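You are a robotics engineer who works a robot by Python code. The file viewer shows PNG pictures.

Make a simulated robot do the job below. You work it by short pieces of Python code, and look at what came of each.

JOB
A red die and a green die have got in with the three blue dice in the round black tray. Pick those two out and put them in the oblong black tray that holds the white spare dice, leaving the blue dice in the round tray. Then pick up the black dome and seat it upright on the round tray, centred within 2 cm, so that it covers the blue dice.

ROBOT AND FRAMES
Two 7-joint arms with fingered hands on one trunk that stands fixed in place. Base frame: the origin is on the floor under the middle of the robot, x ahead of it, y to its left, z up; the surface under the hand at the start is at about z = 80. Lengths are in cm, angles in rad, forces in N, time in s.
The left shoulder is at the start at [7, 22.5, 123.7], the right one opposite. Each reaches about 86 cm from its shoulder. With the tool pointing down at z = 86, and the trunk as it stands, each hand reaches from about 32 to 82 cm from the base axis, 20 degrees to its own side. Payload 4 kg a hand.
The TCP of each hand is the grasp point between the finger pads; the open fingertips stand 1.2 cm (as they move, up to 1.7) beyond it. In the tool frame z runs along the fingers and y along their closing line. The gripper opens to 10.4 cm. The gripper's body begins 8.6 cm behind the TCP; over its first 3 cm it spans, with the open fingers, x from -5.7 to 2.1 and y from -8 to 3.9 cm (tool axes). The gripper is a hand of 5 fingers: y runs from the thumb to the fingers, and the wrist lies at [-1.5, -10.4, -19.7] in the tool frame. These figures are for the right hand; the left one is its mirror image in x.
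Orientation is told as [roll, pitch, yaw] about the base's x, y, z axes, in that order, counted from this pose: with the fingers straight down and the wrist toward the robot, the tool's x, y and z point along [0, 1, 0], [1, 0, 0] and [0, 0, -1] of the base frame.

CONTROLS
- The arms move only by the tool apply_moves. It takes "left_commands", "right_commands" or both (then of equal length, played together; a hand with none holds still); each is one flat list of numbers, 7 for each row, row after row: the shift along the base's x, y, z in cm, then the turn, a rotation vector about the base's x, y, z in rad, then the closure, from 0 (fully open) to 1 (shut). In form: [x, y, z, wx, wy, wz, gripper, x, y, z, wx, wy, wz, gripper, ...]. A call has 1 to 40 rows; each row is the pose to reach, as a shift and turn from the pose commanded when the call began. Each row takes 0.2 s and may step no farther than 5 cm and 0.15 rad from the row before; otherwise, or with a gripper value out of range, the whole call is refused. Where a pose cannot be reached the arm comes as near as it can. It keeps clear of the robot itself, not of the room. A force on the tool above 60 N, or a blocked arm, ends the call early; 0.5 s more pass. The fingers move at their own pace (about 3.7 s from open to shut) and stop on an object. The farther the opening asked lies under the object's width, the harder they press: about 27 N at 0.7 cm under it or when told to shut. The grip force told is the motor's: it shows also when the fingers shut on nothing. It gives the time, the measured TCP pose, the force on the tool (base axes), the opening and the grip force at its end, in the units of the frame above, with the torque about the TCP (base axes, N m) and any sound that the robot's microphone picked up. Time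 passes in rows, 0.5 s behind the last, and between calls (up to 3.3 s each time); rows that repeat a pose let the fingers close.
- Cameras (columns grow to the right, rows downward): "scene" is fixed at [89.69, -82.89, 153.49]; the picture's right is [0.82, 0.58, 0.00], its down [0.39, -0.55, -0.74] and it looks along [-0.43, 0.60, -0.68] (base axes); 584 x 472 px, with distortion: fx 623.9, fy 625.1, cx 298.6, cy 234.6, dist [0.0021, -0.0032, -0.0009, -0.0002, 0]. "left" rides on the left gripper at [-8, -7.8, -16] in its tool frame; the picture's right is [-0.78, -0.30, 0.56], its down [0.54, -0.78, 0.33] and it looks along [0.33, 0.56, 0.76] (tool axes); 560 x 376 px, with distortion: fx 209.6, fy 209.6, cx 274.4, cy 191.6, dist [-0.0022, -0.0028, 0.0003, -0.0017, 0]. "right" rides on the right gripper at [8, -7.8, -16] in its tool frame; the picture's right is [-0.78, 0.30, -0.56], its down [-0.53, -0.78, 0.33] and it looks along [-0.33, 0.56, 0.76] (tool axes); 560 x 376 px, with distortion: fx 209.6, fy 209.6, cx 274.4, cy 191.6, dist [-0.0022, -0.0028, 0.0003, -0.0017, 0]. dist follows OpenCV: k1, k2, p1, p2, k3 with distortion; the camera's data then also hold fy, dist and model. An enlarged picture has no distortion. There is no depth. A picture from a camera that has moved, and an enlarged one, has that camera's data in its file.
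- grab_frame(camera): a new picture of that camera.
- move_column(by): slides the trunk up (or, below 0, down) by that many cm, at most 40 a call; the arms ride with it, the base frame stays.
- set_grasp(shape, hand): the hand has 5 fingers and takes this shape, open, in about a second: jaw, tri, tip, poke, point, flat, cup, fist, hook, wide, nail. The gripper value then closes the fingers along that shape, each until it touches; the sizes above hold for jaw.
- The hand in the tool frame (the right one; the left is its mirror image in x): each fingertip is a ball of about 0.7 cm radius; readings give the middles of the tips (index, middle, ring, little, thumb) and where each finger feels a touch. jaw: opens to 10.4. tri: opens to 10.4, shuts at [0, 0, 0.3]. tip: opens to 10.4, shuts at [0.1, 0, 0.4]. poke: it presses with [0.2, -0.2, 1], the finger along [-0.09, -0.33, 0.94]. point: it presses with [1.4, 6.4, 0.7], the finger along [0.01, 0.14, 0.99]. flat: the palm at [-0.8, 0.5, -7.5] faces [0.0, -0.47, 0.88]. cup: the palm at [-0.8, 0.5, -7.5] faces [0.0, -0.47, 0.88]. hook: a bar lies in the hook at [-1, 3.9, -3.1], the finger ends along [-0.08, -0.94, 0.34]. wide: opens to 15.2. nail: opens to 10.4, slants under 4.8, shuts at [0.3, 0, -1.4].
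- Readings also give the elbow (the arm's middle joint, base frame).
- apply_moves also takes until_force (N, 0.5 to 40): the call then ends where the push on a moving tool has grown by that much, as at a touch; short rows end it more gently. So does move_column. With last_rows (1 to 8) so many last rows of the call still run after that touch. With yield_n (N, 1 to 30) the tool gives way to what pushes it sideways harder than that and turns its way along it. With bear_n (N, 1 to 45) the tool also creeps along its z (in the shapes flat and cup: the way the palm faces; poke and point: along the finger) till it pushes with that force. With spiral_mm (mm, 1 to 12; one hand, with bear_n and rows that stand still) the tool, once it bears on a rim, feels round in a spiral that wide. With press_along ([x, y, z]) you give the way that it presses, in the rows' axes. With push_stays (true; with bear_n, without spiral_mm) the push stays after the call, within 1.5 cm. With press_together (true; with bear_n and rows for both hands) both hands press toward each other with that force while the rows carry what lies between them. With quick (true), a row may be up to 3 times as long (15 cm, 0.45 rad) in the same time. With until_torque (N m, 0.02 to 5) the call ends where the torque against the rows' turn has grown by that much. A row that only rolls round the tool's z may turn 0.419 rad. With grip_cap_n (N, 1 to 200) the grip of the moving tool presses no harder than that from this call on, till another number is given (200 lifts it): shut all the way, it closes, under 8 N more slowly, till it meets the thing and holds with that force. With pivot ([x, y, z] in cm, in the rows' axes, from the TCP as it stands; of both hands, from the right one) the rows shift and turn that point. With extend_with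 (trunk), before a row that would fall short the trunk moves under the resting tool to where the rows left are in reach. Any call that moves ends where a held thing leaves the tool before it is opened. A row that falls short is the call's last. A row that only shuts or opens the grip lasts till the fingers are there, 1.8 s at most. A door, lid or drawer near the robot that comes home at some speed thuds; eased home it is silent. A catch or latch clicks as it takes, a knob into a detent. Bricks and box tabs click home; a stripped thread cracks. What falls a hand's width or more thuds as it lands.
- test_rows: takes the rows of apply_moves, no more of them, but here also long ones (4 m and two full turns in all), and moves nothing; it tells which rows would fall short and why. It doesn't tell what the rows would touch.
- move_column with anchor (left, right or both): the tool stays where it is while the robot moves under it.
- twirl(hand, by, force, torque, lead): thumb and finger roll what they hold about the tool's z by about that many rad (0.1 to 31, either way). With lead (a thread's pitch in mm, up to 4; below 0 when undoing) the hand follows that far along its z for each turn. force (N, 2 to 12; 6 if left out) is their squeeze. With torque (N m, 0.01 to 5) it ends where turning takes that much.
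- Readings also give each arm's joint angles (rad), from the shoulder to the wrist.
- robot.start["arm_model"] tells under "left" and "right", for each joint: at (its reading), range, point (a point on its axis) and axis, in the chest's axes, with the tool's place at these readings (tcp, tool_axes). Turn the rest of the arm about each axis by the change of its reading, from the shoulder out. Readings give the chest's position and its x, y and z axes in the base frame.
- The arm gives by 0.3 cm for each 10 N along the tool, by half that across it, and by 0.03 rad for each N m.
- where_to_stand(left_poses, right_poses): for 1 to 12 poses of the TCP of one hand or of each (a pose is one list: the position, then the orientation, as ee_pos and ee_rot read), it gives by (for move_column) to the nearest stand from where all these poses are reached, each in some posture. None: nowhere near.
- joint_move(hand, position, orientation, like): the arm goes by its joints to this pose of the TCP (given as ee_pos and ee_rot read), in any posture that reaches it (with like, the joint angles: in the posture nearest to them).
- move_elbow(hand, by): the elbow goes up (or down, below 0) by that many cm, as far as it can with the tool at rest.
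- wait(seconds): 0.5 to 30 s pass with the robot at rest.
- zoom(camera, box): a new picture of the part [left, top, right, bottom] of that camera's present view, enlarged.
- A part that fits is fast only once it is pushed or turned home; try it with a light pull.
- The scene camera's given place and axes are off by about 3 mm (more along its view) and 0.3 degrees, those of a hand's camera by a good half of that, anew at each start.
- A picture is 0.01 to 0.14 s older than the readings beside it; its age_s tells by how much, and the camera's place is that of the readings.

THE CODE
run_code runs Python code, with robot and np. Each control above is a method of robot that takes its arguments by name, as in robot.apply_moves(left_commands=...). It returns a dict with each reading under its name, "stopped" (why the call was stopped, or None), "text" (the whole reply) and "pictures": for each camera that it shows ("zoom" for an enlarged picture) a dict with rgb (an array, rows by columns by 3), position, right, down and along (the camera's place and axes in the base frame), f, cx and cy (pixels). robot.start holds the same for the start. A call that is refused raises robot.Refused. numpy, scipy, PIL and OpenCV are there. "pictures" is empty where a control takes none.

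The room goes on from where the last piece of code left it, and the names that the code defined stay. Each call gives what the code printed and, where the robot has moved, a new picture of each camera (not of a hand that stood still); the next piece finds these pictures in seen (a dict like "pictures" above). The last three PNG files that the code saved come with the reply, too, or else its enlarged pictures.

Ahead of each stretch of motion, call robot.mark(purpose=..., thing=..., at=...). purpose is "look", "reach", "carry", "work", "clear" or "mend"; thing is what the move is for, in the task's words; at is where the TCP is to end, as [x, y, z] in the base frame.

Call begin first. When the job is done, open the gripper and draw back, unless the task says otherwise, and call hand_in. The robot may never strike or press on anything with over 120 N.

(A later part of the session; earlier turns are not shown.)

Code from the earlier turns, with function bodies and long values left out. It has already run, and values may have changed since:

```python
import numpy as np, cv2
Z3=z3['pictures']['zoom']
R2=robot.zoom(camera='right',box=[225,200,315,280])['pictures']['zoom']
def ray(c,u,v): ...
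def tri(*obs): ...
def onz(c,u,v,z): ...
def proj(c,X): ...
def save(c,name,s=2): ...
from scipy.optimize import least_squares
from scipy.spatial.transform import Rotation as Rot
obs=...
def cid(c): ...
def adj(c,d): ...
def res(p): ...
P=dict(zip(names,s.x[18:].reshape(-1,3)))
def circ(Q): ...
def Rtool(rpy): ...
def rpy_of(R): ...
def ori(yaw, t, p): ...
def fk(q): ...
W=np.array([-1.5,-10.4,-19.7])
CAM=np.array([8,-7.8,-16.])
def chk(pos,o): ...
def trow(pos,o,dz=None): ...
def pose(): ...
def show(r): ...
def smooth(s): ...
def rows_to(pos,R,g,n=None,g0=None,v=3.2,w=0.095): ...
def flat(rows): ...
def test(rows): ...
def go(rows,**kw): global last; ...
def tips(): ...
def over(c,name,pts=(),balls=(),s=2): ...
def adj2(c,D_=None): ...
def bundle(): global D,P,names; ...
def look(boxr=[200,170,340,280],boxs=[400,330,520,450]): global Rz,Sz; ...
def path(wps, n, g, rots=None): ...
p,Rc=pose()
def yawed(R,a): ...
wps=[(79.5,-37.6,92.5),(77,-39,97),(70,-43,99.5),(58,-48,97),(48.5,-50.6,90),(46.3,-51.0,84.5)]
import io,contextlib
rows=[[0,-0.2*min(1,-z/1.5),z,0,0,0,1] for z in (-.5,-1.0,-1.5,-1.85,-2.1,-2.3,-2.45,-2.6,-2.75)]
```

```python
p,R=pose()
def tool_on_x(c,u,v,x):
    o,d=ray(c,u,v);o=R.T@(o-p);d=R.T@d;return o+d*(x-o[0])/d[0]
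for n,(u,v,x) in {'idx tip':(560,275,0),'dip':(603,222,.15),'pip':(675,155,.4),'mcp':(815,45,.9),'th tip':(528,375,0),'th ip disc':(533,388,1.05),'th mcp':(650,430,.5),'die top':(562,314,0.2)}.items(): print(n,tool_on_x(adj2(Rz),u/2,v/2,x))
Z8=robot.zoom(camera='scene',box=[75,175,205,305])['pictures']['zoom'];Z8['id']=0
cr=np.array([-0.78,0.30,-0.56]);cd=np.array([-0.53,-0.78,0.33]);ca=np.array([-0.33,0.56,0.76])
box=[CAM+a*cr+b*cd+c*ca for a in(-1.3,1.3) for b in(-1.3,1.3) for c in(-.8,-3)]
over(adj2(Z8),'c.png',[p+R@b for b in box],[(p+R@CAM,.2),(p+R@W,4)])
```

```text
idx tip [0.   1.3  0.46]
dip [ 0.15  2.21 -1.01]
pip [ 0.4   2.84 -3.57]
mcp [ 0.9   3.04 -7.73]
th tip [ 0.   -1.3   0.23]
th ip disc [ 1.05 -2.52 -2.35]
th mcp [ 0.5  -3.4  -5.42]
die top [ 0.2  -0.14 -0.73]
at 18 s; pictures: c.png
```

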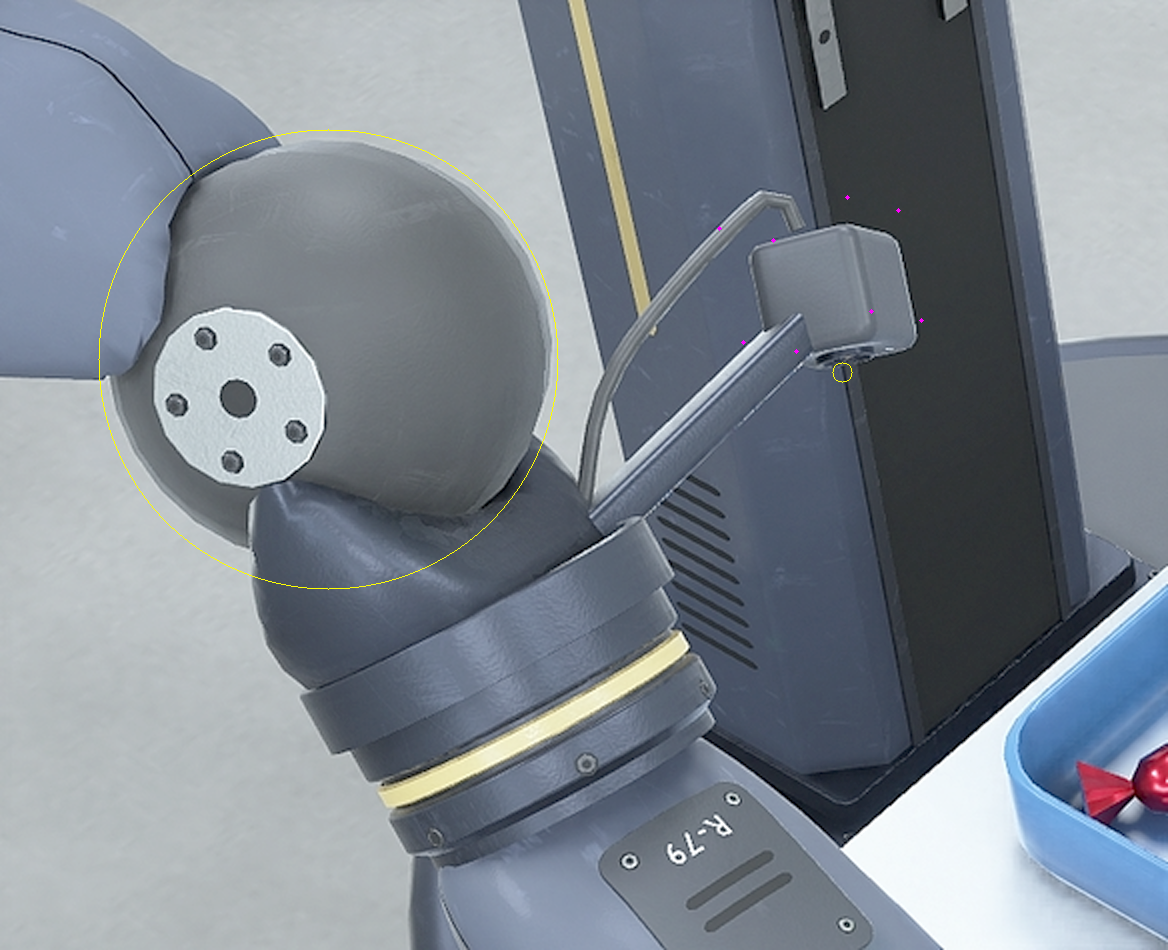

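```python
TC=np.array([80.16,-39.93]);DC=np.array([68.05,-39.93]);ZF=88.1;ZR=89.48;ZP=87.65
def sd_box(X,c,yaw,h=0.8,rr=0.18):
    a=np.radians(yaw);d=X-np.array(c);q=np.c_[d[:,0]*np.cos(a)+d[:,1]*np.sin(a),-d[:,0]*np.sin(a)+d[:,1]*np.cos(a),d[:,2]]
    q=np.abs(q)-(h-rr);return np.linalg.norm(np.maximum(q,0),axis=1)+np.minimum(q.max(1),0)-rr
def sd2(a,b): return np.hypot(np.maximum(a,0),np.maximum(b,0))+np.minimum(np.maximum(a,b),0)
def sd_dome(X,c=DC,top=94.95):
    r=np.linalg.norm(X[:,:2]-c,axis=1);return sd2(r-0.9,X[:,2]-(top-2.95))-2.95
def sd_wall(X):
    r=np.linalg.norm(X[:,:2]-TC,axis=1);return sd2(np.abs(r-4.37)-0.15,X[:,2]-ZR)
blue=[((80.52,-39.83,88.92),-19),((78.06,-40.03,88.92),-23.5),((79.51,-41.59,88.92),-24.5)]
RED=np.array([82.57,-41.13,88.92])
posts=[P[k][:2] for k in('pa','pb','pc','pd','pe','pf','pg')]+[np.array([71.7,-43.65])]
def sd_posts(X): return np.min([sd2(np.linalg.norm(X[:,:2]-c,axis=1)-.65,X[:,2]-89.4) for c in posts],0)
def chain(pts,n=6):
    pts=np.array(pts,float);return np.vstack([np.linspace(a,b,n) for a,b in zip(pts[:-1],pts[1:])])
def handmodel(op=2.23):
    e=(op-2.23)/2
    fing=np.vstack([chain([(0.02,1.95+e,.38,.76),(.15,2.7+.8*e,-1.2,.85),(.4,3.2+.5*e,-3.6,.95),(.9,3,-7.8,1.2)]),chain([(.06,-1.93-e,.21,.87),(.05,-3-.8*e,-2.4,1.05),(.1,-3.6-.5*e,-5.3,1.3)])])
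    body=np.vstack([chain([(.1,-3.6,-5.3,1.3),(.2,-4.2,-8,2.1),(0,-4.5,-11,2.3)]),chain([(.7,3,-8,1.5),(0,-4.5,-13,2.3)]),chain([(-4.5,2,-7.5,1.3),(-3.5,-4.5,-13,2.3)]),
      chain([(-1.5,-5.5,-13.3,3.6),(-1.5,-7.5,-15.8,3.8),(-1.5,-10.4,-19.7,4)]),
      chain([(-1.5,-7.3,-15.6,.6),tuple(CAM-1.4*ca)+(.6,)],14),[tuple(CAM-1.4*ca)+(1.8,)],
      chain([(-.9,3,-7.8,1),(-.9,3,-3.3,1),(-.9,.4,-3,.9),(-.86,-.45,-4.76,.8)]),chain([(-2.7,2.8,-7.6,1),(-2.6,2.6,-3.4,1),(-2.5,0,-3.5,.9),(-2.5,-.77,-5.4,.8)]),chain([(-4.5,2,-7.6,1),(-4.2,1.8,-4.2,.9),(-3.9,-.2,-4.4,.8),(-3.6,-.87,-6.2,.7)])])
    return fing,body
def clear(pos,R,op=2.23):
    f,b=handmodel(op);F=pos+f[:,:3]@R.T;B=pos+b[:,:3]@R.T
    return dict(wall=(sd_wall(F)-f[:,3]).min(),floor=(F[:,2]-f[:,3]-ZF).min(),blue=min((sd_box(F,c,y)-f[:,3]).min() for c,y in blue),red=(sd_box(F,RED,1)-f[:,3]).min(),post=(sd_posts(F)-f[:,3]).min(),
      dome=(sd_dome(B)-b[:,3]).min(),bodylow=(B[:,2]-b[:,3]).min()-89.75,reach=np.linalg.norm(pos+R@W-[7.07,-22.42,105.9]))
def tipmid(R): return R@np.array([.04,0.06,.3])
from scipy.optimize import minimize
for yaw in (55,60,65,70,75,80,-85,-90,-95,-100,-105,-110):
    def f(x,pr=False):
        R=ori(yaw,x[3]*20,x[4]*20);mid=RED+[x[0],x[1],x[2]];c=clear(mid-tipmid(R),R,x[5])
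        lat=abs(x[0]*-np.sin(np.radians(yaw))+x[1]*np.cos(np.radians(yaw)))
        hi=x[2]+abs(1.5*np.sin(np.radians(x[4]*20)))
        m=min(c['wall'],c['floor'],c['blue'],c['red'],c['post'],c['dome']/4,c['bodylow']/2)
        if pr: print(yaw,'off',x[:3],'t,p',(x[3:5]*20),'op',x[5].round(2),{k:round(float(v),2) for k,v in c.items()})
        return -m+2*max(0,c['reach']-63.5)+3*max(0,lat-.25)+3*max(0,hi-.5)
    best=min((minimize(f,np.array([0,0,.35,2.2*np.sign(yaw),0,2.2])+np.random.randn(6)*.1,method='Nelder-Mead',options=dict(maxfev=900,adaptive=True)) for _ in range(3)),key=lambda s:s.fun)
    f(best.x,True)
```

```text
55 off [-0.   -0.04  0.43] t,p [40.19 -1.04] op 2.05 {'wall': -0.04, 'floor': 0.41, 'blue': -0.03, 'red': -0.04, 'post': 1.07, 'dome': 2.09, 'bodylow': 1.82, 'reach': 63.41}
60 off [-0.06 -0.01  0.47] t,p [41.97 -1.25] op 2.2 {'wall': 0.09, 'floor': 0.44, 'blue': 0.06, 'red': 0.06, 'post': 0.98, 'dome': 1.78, 'bodylow': 1.81, 'reach': 63.5}
65 off [-0.06  0.02  0.48] t,p [44.98 -0.68] op 2.15 {'wall': 0.09, 'floor': 0.48, 'blue': 0.14, 'red': 0.09, 'post': 0.83, 'dome': 1.49, 'bodylow': 1.75, 'reach': 63.4}
70 off [-0.21  0.15  0.44] t,p [48.27 -2.1 ] op 2.3 {'wall': 0.1, 'floor': 0.39, 'blue': 0.11, 'red': 0.1, 'post': 0.85, 'dome': 1.54, 'bodylow': 1.59, 'reach': 63.24}
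75 off [-0.26 -0.01  0.32] t,p [54.59 -3.34] op 1.82 {'wall': 0.03, 'floor': 0.26, 'blue': 0.03, 'red': 0.03, 'post': 0.69, 'dome': 0.34, 'bodylow': 1.17, 'reach': 62.75}
80 off [-0.1   0.2   0.48] t,p [57.51 -0.65] op 1.98 {'wall': -0.05, 'floor': 0.49, 'blue': 0.2, 'red': -0.05, 'post': 0.46, 'dome': 0.07, 'bodylow': 0.17, 'reach': 63.49}
-85 off [-0.02  0.08  0.47] t,p [-32.1   -0.97] op 1.34 {'wall': -0.2, 'floor': 0.43, 'blue': -0.2, 'red': -0.2, 'post': 0.19, 'dome': 1.49, 'bodylow': 0.27, 'reach': 63.42}
-90 off [-0.09  0.05  0.43] t,p [-34.49  -2.78] op 1.41 {'wall': -0.14, 'floor': 0.34, 'blue': -0.14, 'red': -0.14, 'post': 0.31, 'dome': 0.92, 'bodylow': -0.08, 'reach': 63.46}
-95 off [-0.1   0.03  0.49] t,p [-37.09  -0.24] op 1.43 {'wall': -0.02, 'floor': 0.47, 'blue': -0.03, 'red': -0.11, 'post': 0.39, 'dome': 0.53, 'bodylow': -0.21, 'reach': 63.49}
-100 off [-0.09 -0.02  0.5 ] t,p [-40.95  -0.  ] op 2.4 {'wall': -0.29, 'floor': 0.49, 'blue': 0.3, 'red': 0.36, 'post': 0.32, 'dome': 0.15, 'bodylow': -0.61, 'reach': 63.5}
-105 off [-0.19 -0.16  0.5 ] t,p [-45.39  -0.  ] op 3.16 {'wall': -0.54, 'floor': 0.49, 'blue': 0.53, 'red': 0.54, 'post': 0.59, 'dome': -0.19, 'bodylow': -1.09, 'reach': 63.5}
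-110 off [-0.01  0.11  0.48] t,p [-52.7   -0.91] op 2.02 {'wall': 0.12, 'floor': 0.44, 'blue': 0.28, 'red': 0.01, 'post': 0.64, 'dome': 0.05, 'bodylow': -1.93, 'reach': 63.5}
at 18 s; pictures: none, as the robot has not moved
```

```python
Rr=ori(67,46,-1);midr=RED+[-0.1,0.05,0.38];posr=midr-tipmid(Rr)
print(posr,{k:round(float(v),2) for k,v in clear(posr,Rr).items()})
def pathcheck(rows,op=2.23):
    p,Rc=pose();f,b=handmodel(op);a=np.vstack([f,b])
    for row in rows:
        R=Rot.from_rotvec(row[3:6]).as_matrix()@Rc;q=p+row[:3];X=q+a[:,:3]@R.T
        print(q,'dome',(sd_dome(X)-a[:,3]).min().round(1),'low',(X[:,2]-a[:,3]).min().round(1),'reach',np.linalg.norm(q+R@W-[7.07,-22.42,105.9]).round(1))
wps=[(46.6,-51,86),(50,-50,93),(58,-47.5,99.5),(70,-44,101.5),(79.5,-41.6,98.5),posr+[0,0,3.2]]
rots=[None,ori(7,13,3),ori(24,22,2),ori(48,36,0),ori(64,45,-1),Rr]
rows=path(wps,22,0.77,rots);pathcheck(rows);test(rows)
```

```text
[ 82.28 -41.06  89.54] {'wall': 0.06, 'floor': 0.37, 'blue': 0.08, 'red': 0.12, 'post': 0.81, 'dome': 1.48, 'bodylow': 1.61, 'reach': 63.43}
max step 3.4 0.121
[ 46.51 -51.02  82.62] dome 15.6 low 81.4 reach 38.8
[ 46.53 -51.01  83.86] dome 15.6 low 82.7 reach 38.7
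[ 46.58 -51.    85.42] dome 15.6 low 84.2 reach 38.7
[ 46.81 -50.94  87.27] dome 15.6 low 86.1 reach 38.8
[ 47.69 -50.69  89.44] dome 15.1 low 88.2 reach 39.4
[ 49.09 -50.27  91.72] dome 13.9 low 90.5 reach 40.4
[ 50.7  -49.79  93.89] dome 12.8 low 92.7 reach 41.6
[ 52.83 -49.12  96.17] dome 11.4 low 95.0 reach 43.2
[ 55.41 -48.3   98.23] dome 9.9 low 97.1 reach 45.1
[ 58.12 -47.46  99.54] dome 8.4 low 98.4 reach 47.0
[ 60.9  -46.62 100.29] dome 6.9 low 99.2 reach 48.8
[ 63.82 -45.75 100.91] dome 6.0 low 99.8 reach 50.6
[ 66.78 -44.89 101.33] dome 5.8 low 100.2 reach 52.5
[ 69.68 -44.09 101.5 ] dome 6.1 low 100.4 reach 54.4
[ 72.67 -43.29 101.22] dome 6.6 low 100.1 reach 56.4
[ 75.69 -42.51 100.41] dome 7.0 low 99.3 reach 58.5
[ 78.16 -41.9   99.36] dome 7.6 low 98.3 reach 60.3
[ 79.75 -41.55  98.28] dome 7.6 low 97.2 reach 61.5
[ 80.82 -41.32  96.86] dome 6.7 low 95.8 reach 62.3
[ 81.58 -41.17  95.28] dome 5.7 low 94.2 reach 62.9
[ 82.04 -41.09  93.84] dome 4.7 low 92.8 reach 63.3
[ 82.28 -41.06  92.74] dome 3.7 low 91.7 reach 63.4
every row is in reach
right fingertips at the last pose, as now bent (base frame): [[82.9, -40.1, 92.5], [78.7, -39.8, 97.5], [79.2, -40.3, 99.1], [79.6, -40.6, 100.4], [81.8, -42.4, 92.6]]
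at 18 s; pictures: scene
```

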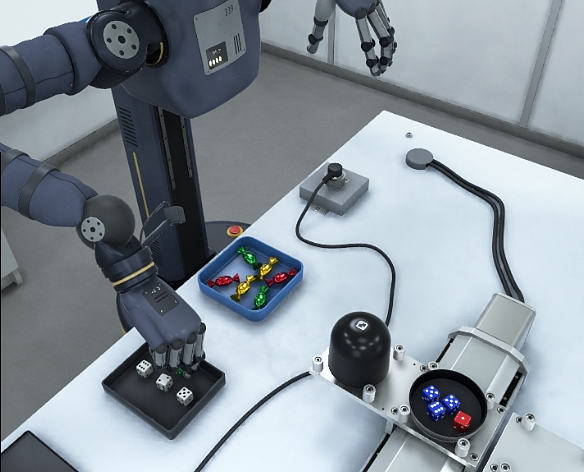

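```python
robot.mark(purpose='clear',thing='green die',at=[46.5,-51,81.7])
r=go([[0,0,0,0,0,0,0.77]])
robot.mark(purpose='reach',thing='red die',at=[float(x) for x in posr])
rows=path(wps,22,0.77,rots)
r=go(rows)
look(boxr=[190,180,340,310],boxs=[395,325,515,450]);print(tips())
Z9=robot.zoom(camera='scene',box=[280,210,500,440])['pictures']['zoom'];over(Z9,'c.png')
```

```text
stopped None
t 19.7
right_ee_pos [46.51, -51.01, 81.75]
right_ee_rot [-0.176, -0.054, -0.003]
right_contact_force [0.8, -0.1, 2.2]
right_torque [0.0, 0.06, -0.01]
right_grip_width 2.71
right_grip_force 0.0
right_fingertips [[-0.06, 1.86, 0.37], [-0.75, -0.34, -5.04], [-2.42, -0.65, -5.57], [-3.62, -0.75, -6.34], [-0.02, -2.23, 0.3]]
right_joint angles [0.625, 1.735, -0.888, 1.967, 1.086, -0.695, 0.524]
right_elbow [6.03, -55.05, 109.81]
chest position [0.04, -0.14, 105.77]
left_ee_pos [43.57, -6.94, 108.6]
* left_mean force [0.1, 0.19, 0.03]
* right_mean force [0.49, 0.08, 1.64]
* right_touch [None, None, None, None, [0.25, -2.56, 1.21]]
* right joints allow a turn about the tool's z of [1.571, -3.316]
max step 3.4 0.121
stopped None
t 24.8
right_ee_pos [82.05, -41.23, 92.66]
right_ee_rot [-0.797, 0.02, 1.166]
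right_contact_force [0.3, 0.0, 0.1]
right_torque [0.01, -0.05, 0.0]
right_grip_width 2.7
right_grip_force 0.1
right_fingertips [[-0.06, 1.86, 0.37], [-0.82, -0.44, -4.84], [-2.42, -0.65, -5.57], [-3.64, -0.87, -6.21], [0.13, -2.04, 0.3]]
right_joint angles [1.415, 0.492, -0.583, 0.438, 1.272, -1.011, -1.803]
right_elbow [36.79, -37.03, 102.8]
chest position [0.06, -0.14, 105.78]
left_ee_pos [43.59, -6.94, 108.59]
* right joints allow a turn about the tool's z of [2.967, 0.0]
[[ 83.06 -39.65  92.41]
 [ 79.25 -40.42  96.64]
 [ 79.73 -40.82  98.3 ]
 [ 80.02 -41.15  99.62]
 [ 81.36 -43.16  92.4 ]]
at 25 s; pictures: scene, right, a.png, b.png, c.png
```

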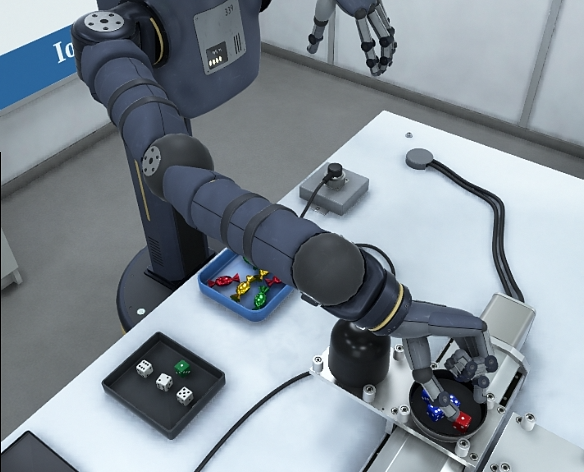

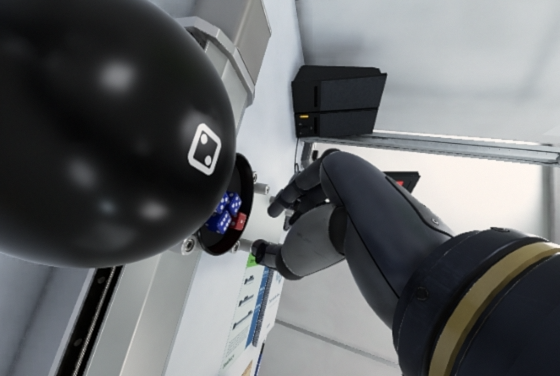

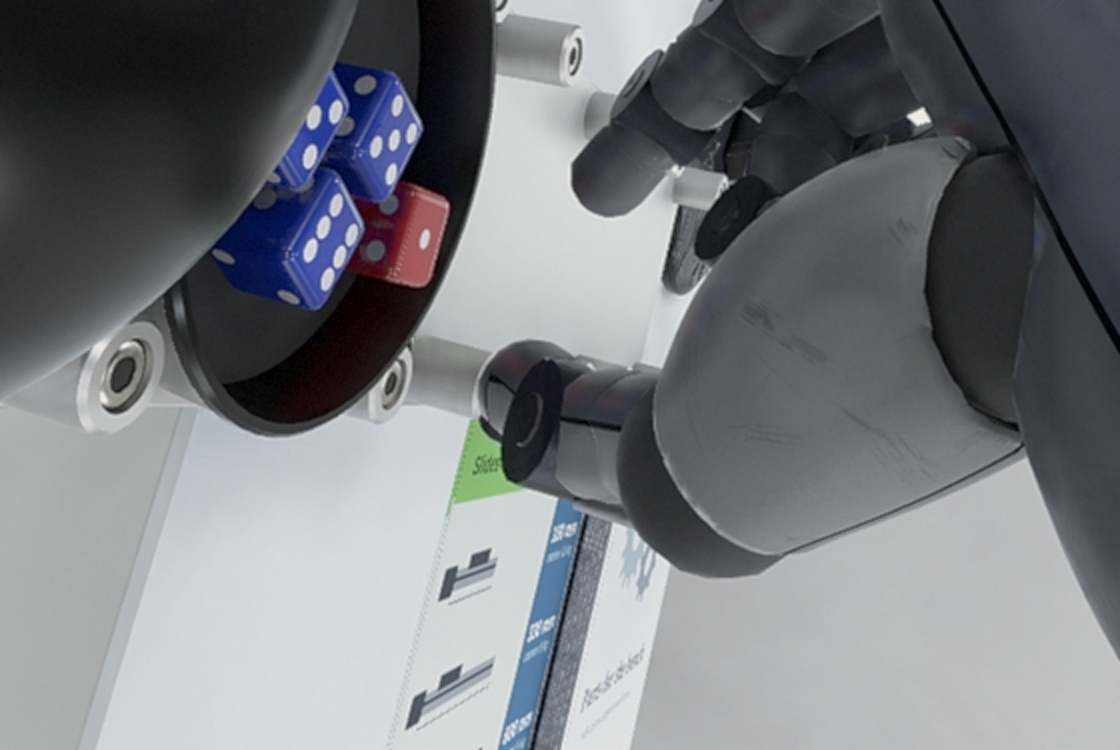

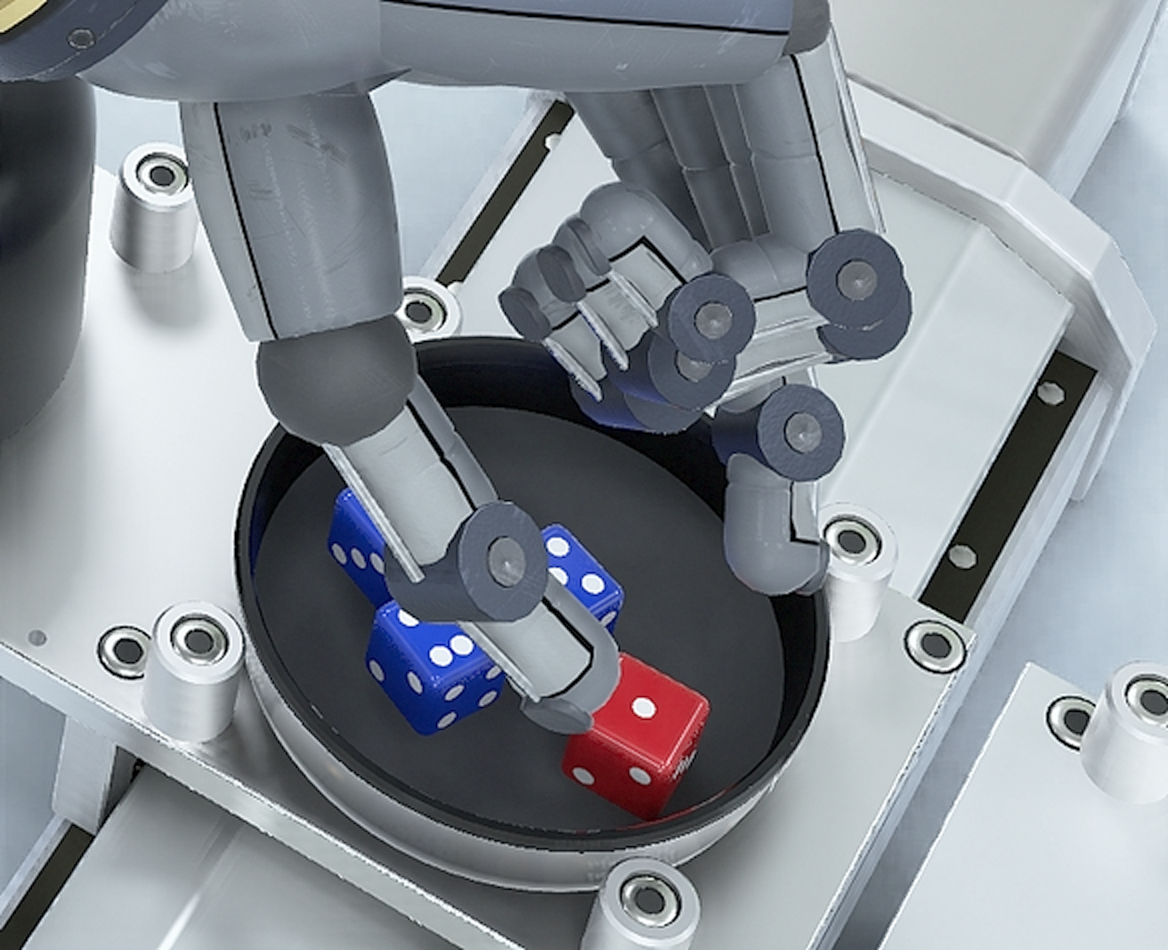

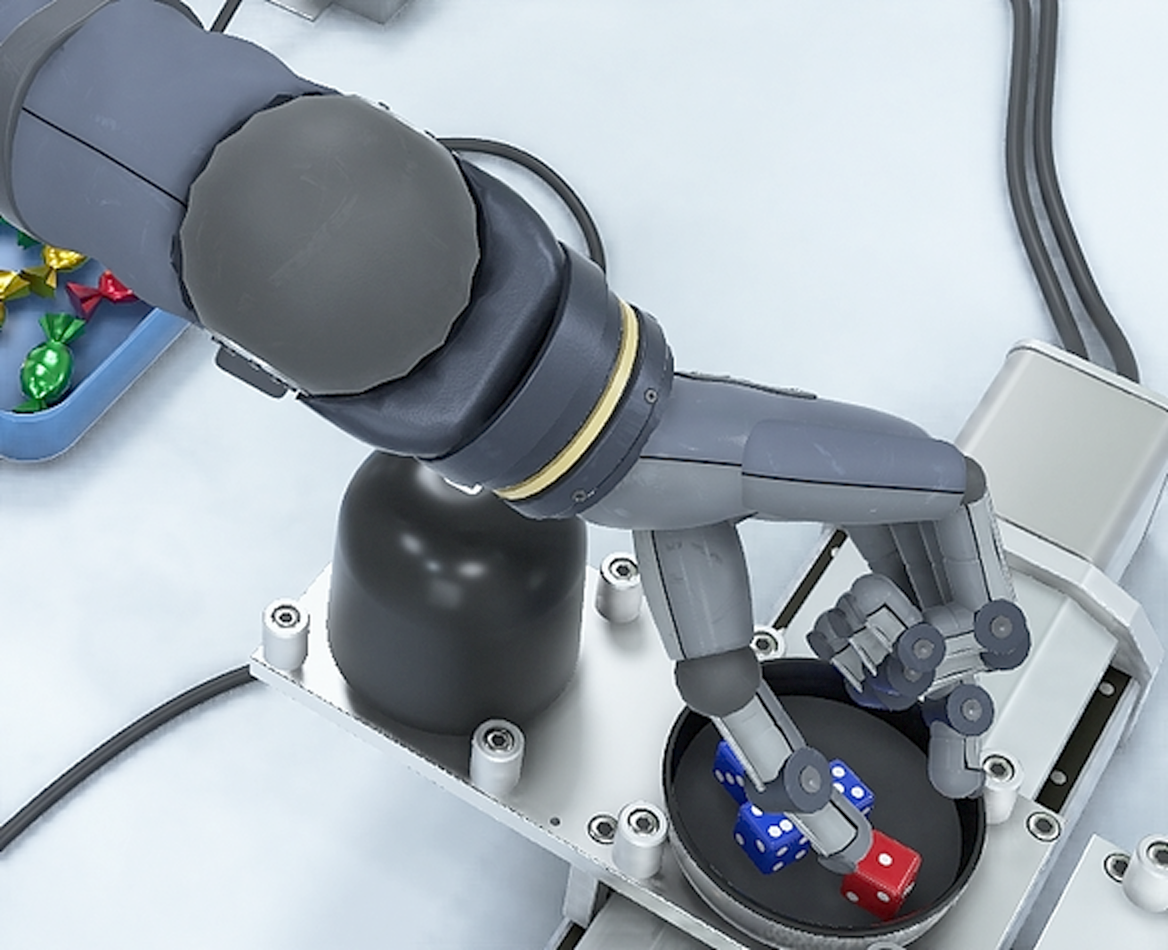

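```python
def register(c,pts):
    c0=adj2(c)
    def f(d): return np.r_[np.concatenate([proj(adj(c0,d),P[n])-np.array(uv)/2 for n,uv in pts.items()]),d[:3]/.2,d[3:]/.005]
    s=least_squares(f,np.zeros(6));print('reg',np.round(s.x,3).tolist(),s.fun[:-6]);return adj(c0,s.x)
Rr_=register(Rz,{'red':(425,239),'b5b':(394,139),'b6':(333,241),'pd':(574,54),'pe':(391,383),'pf':(123,375)})
Sa=adj2(Sz)
th=tri((Rr_,531/2,392/2),(Sa,566/2,672/2));ix=tri((Rr_,612/2,174/2),(Sa,771/2,548/2))
print('thumb',th,'index',ix,np.linalg.norm(th[0]-ix[0]))
print('mcp',tri((Rr_,715/2,465/2),(Sa,337/2,365/2)))
for X,rp in((th[0],53),(ix[0],42)): print(rp/2/Rr_['f']*((X-Rr_['position'])@Rr_['along']))
for X,rp in((th[0],55),(ix[0],47)): print(rp/2/Sa['f']*((X-Sa['position'])@Sa['along']))
p,R=pose();f,b=handmodel(2.4)
balls=[(p+R@x[:3],x[3]) for x in f[[0,5,11,18,23,29]]]
print(np.array([x[0] for x in balls]))
over(Rr_,'a.png',[],balls);over(Sa,'b.png',[],balls)
```

```text
reg [-0.068, 0.058, 0.88, -0.07, 0.032, 0.032] [  5.31   7.28   7.61   8.41   2.44   5.68 -22.34 -22.05   1.59   6.04
   2.01  -6.35]
thumb (array([ 81.71, -42.81,  92.43]), [0.15, 0.15]) index (array([ 83.23, -38.96,  92.07]), [0.11, 0.11]) 4.1541800548382755
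mcp (array([ 77.39, -42.61,  96.29]), [0.2, 0.2])
0.8212383452134833
0.7307410817115149
0.7963037666555288
0.6992195487518101
[[ 83.09 -39.47  92.34]
 [ 82.26 -38.29  93.34]
 [ 80.72 -37.08  94.82]
 [ 81.35 -43.13  92.51]
 [ 79.24 -43.33  94.36]
 [ 77.1  -42.99  96.36]]
at 25 s; pictures: a.png, b.png
```

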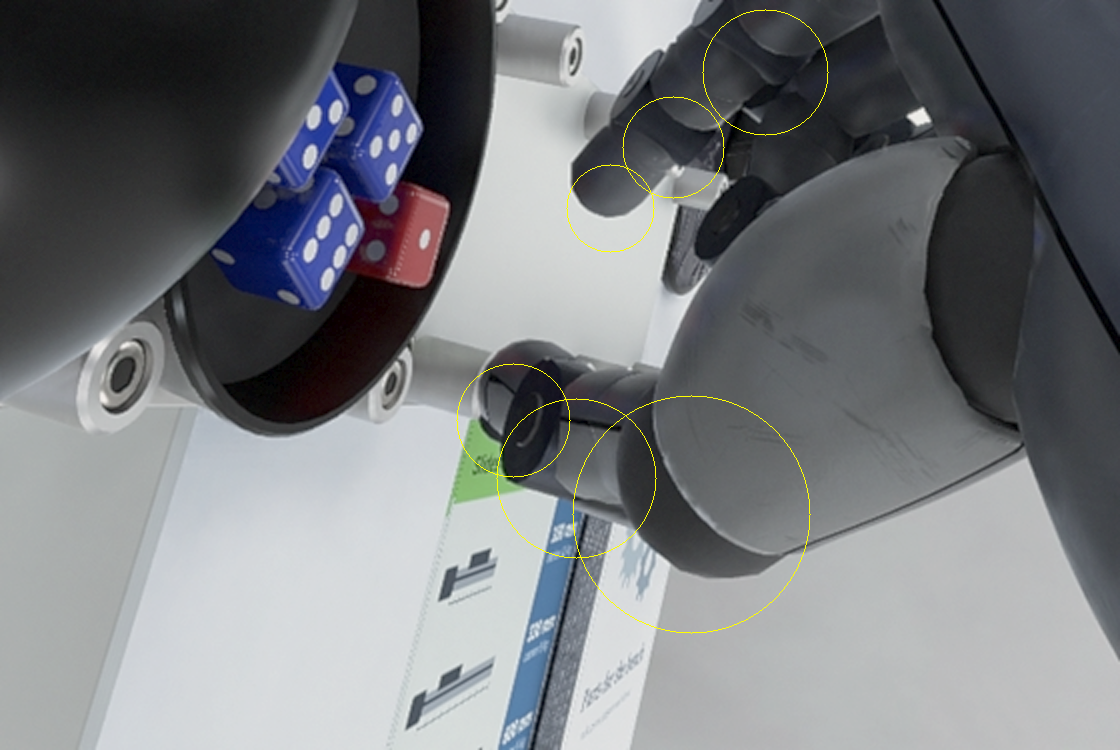

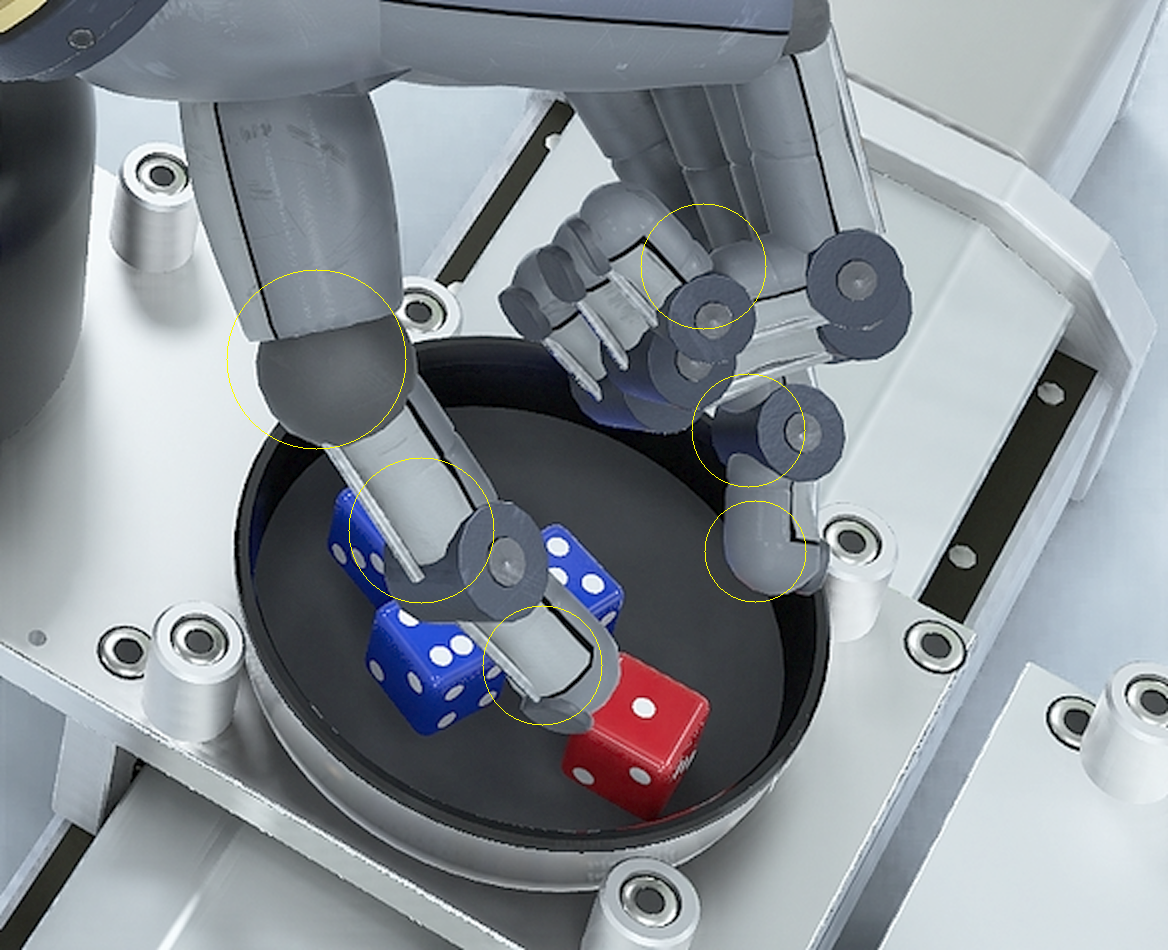

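```python
Rr_=register(Rz,{'red':(425,239),'b5b':(394,139),'b6':(333,241),'pe':(391,383),'pf':(123,375)})
th=tri((Rr_,531/2,392/2),(Sa,566/2,672/2));ix=tri((Rr_,612/2,174/2),(Sa,771/2,548/2))
print('thumb',th,'index',ix,np.linalg.norm(th[0]-ix[0]))
mc=tri((Rr_,715/2,465/2),(Sa,337/2,365/2));print('mcp',mc)
print('tool',R.T@(th[0]-p),R.T@(ix[0]-p),R.T@(mc[0]-p))
over(Rr_,'a.png',[],balls)
full=dict(seen['right']);full['id']=2;print(proj(adj2(full),P['dome']))
```

```text
reg [0.212, -0.101, 0.135, -0.002, -0.004, -0.003] [ 0.37 -0.83  0.16 -0.03 -1.53  1.13  0.51  0.81  0.62 -0.76]
thumb (array([ 81.69, -43.02,  92.5 ]), [0.01, 0.01]) index (array([ 83.27, -39.35,  92.45]), [0.01, 0.01]) 3.990885511868953
mcp (array([ 77.35, -42.84,  96.18]), [0.05, 0.05])
tool [-0.12 -1.78  0.41] [-0.15  2.21  0.39] [ 0.1  -3.4  -5.05]
[216.46 158.6 ]
at 25 s; pictures: a.png
```

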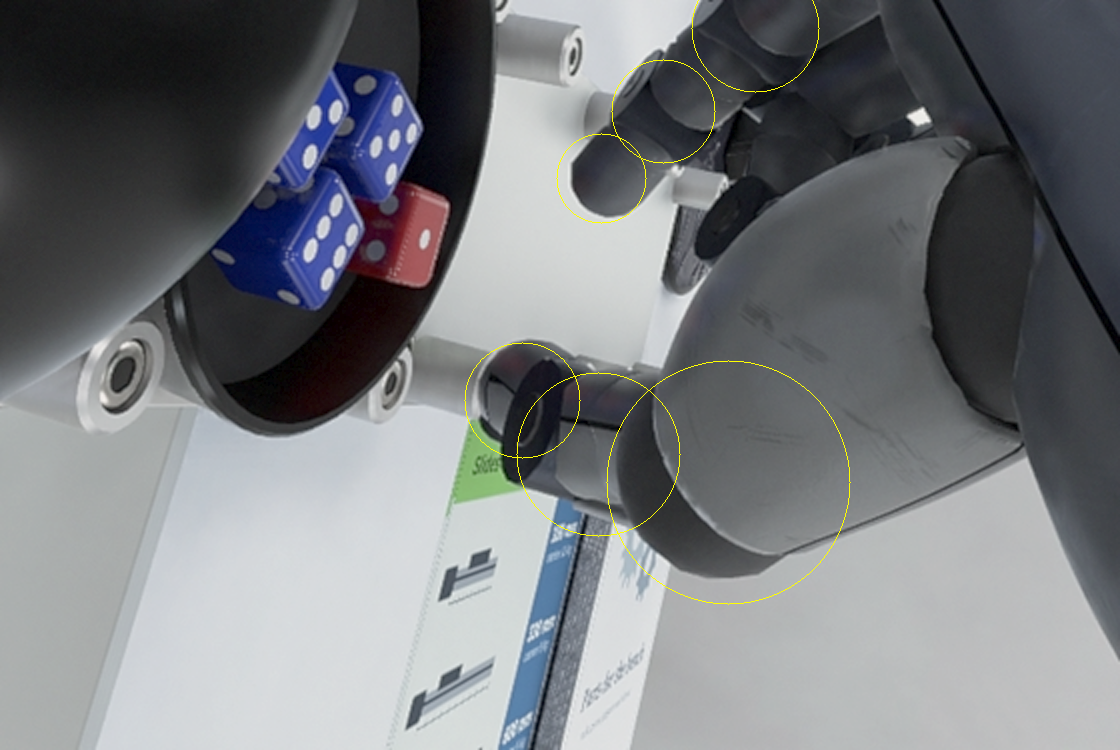

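```python
d=np.array([0.02,0.25,-3.2])
rows=[[d[0]*a,d[1]*a,d[2]*b,0,0,0,0.77] for a,b in [(.6,.17),(1,.38),(1,.58),(1,.74),(1,.86),(1,.94),(1,1)]]
test(rows)
r=go(rows,until_force=3)
look(boxr=[190,180,340,310],boxs=[395,335,515,460]);print(tips())
```

```text
every row is in reach
right fingertips at the last pose, as now bent (base frame): [[83.1, -39.3, 89.2], [79.3, -40.1, 93.5], [79.8, -40.5, 95.2], [80.1, -40.9, 96.5], [81.4, -42.9, 89.3]]
stopped None
t 26.8
right_ee_pos [82.0, -40.98, 89.58]
right_ee_rot [-0.797, 0.02, 1.166]
right_contact_force [0.6, 0.2, -0.3]
right_torque [-0.01, -0.02, 0.01]
right_grip_width 2.69
right_grip_force 0.1
right_fingertips [[-0.06, 1.86, 0.37], [-0.82, -0.44, -4.84], [-2.42, -0.65, -5.57], [-3.64, -0.87, -6.21], [0.14, -2.05, 0.27]]
right_joint angles [1.358, 0.487, -0.564, 0.443, 1.281, -0.969, -1.831]
right_elbow [36.55, -37.02, 101.27]
chest position [0.06, -0.15, 105.78]
left_ee_pos [43.59, -6.95, 108.59]
* right joints allow a turn about the tool's z of [2.793, 0.0]
[[ 83.01 -39.4   89.33]
 [ 79.2  -40.17  93.56]
 [ 79.68 -40.57  95.22]
 [ 79.97 -40.9   96.54]
 [ 81.28 -42.91  89.33]]
at 27 s; pictures: scene, right, a.png, b.png
```

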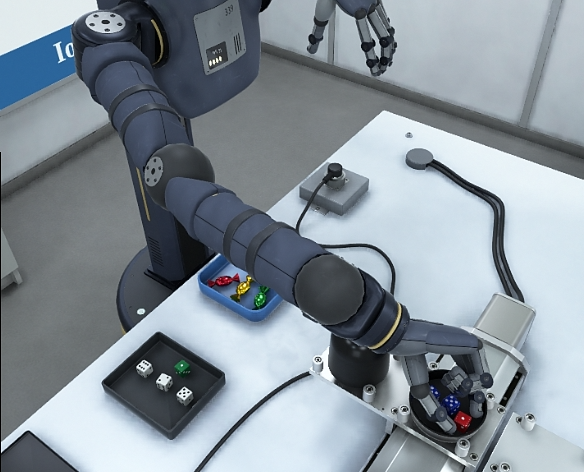

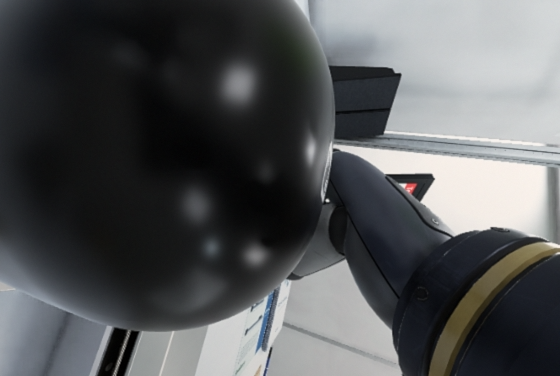

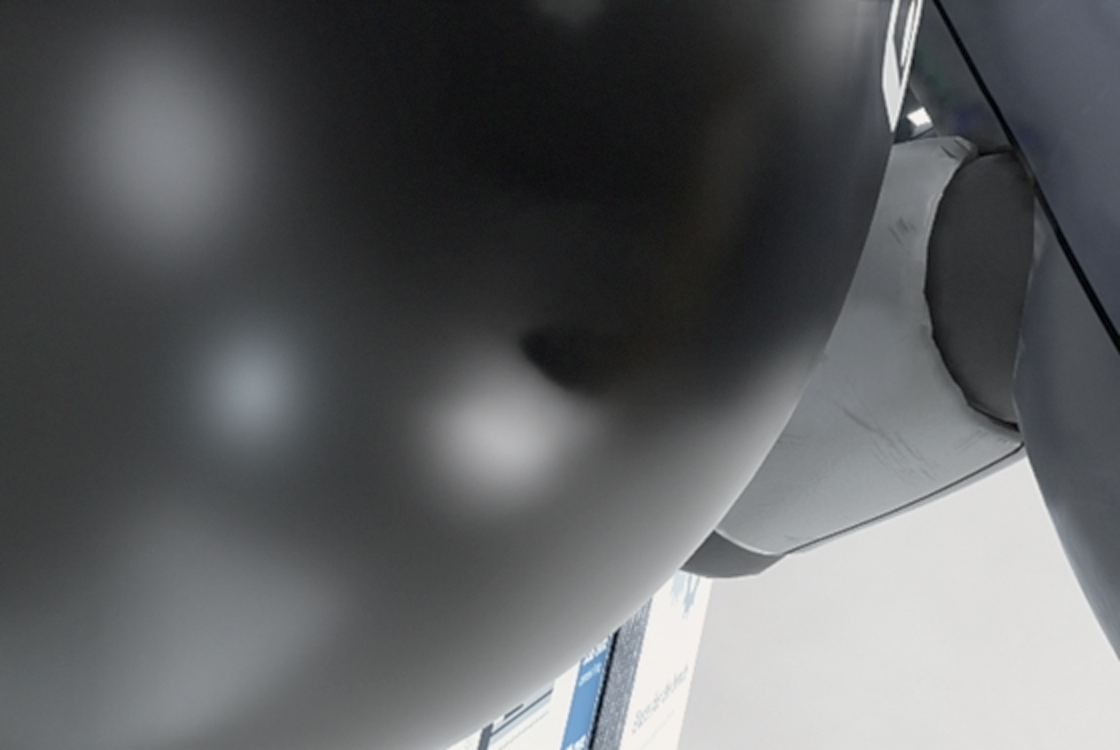

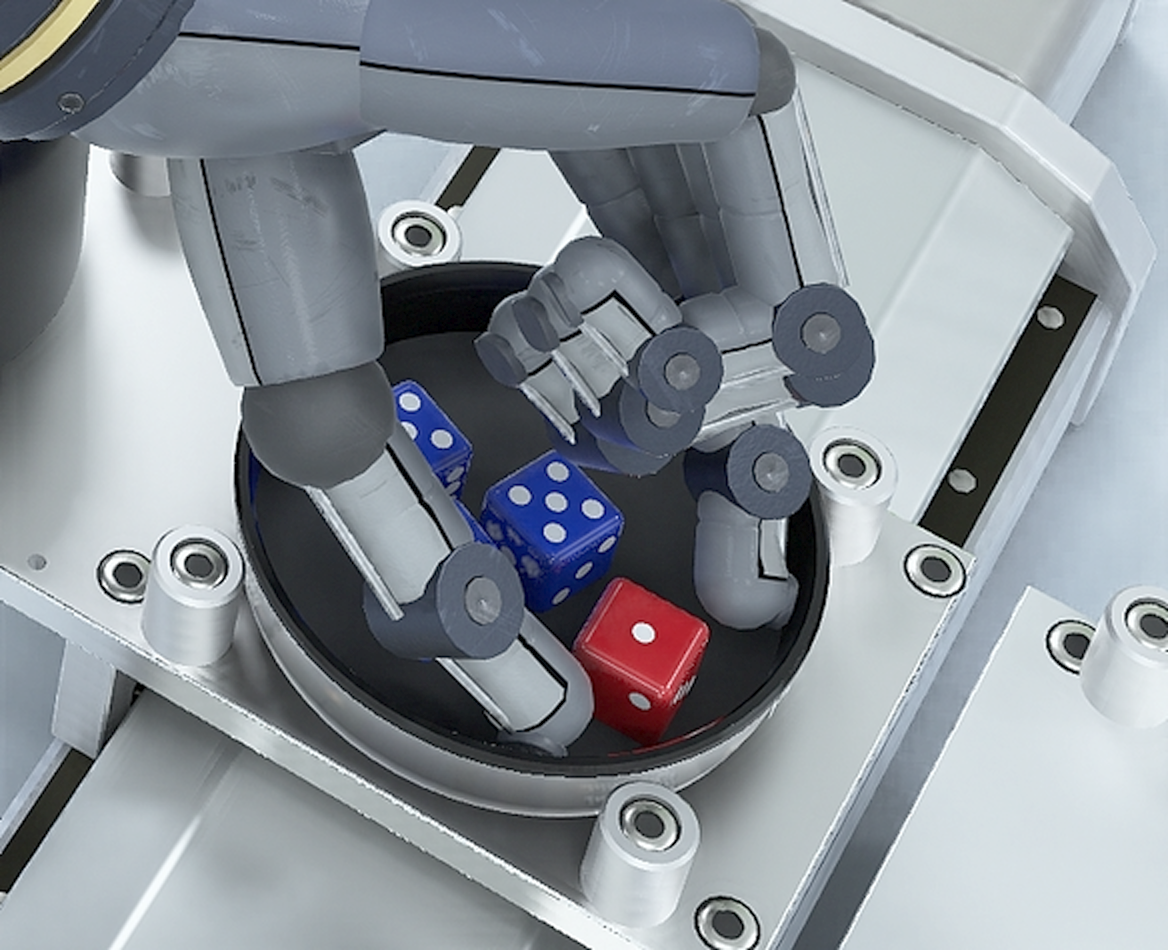

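```python
r=go([[0.17,-0.04,-0.18,0,0,0,0.80],[0.17,-0.04,-0.18,0,0,0,1.0]],grip_cap_n=8)
look(boxr=[190,180,340,310],boxs=[395,335,515,460]);print(tips())
```

```text
stopped None
t 28.4
right_ee_pos [82.28, -40.87, 89.27]
right_ee_rot [-0.797, 0.02, 1.166]
right_contact_force [0.8, 0.8, 0.5]
right_torque [0.01, 0.01, 0.01]
right_grip_width 1.94
right_grip_force 7.6
right_fingertips [[0.14, 1.45, 0.3], [-0.88, -0.41, -5.5], [-2.46, -0.64, -6.16], [-3.61, -0.67, -6.83], [0.02, -1.23, 0.16]]
right_joint angles [1.361, 0.48, -0.562, 0.426, 1.283, -0.965, -1.843]
right_elbow [36.47, -36.85, 101.06]
chest position [0.06, -0.16, 105.78]
left_ee_pos [43.59, -6.96, 108.59]
* right_touch [[-0.02, 0.92, 0.35], None, None, None, [0.09, -0.67, 0.24]]
* right joints allow a turn about the tool's z of [2.793, 0.0]
[[ 82.96 -39.59  88.93]
 [ 79.1  -39.86  93.75]
 [ 79.61 -40.29  95.35]
 [ 79.9  -40.42  96.64]
 [ 81.89 -42.04  89.17]]
at 28 s; pictures: scene, right, a.png, b.png
```

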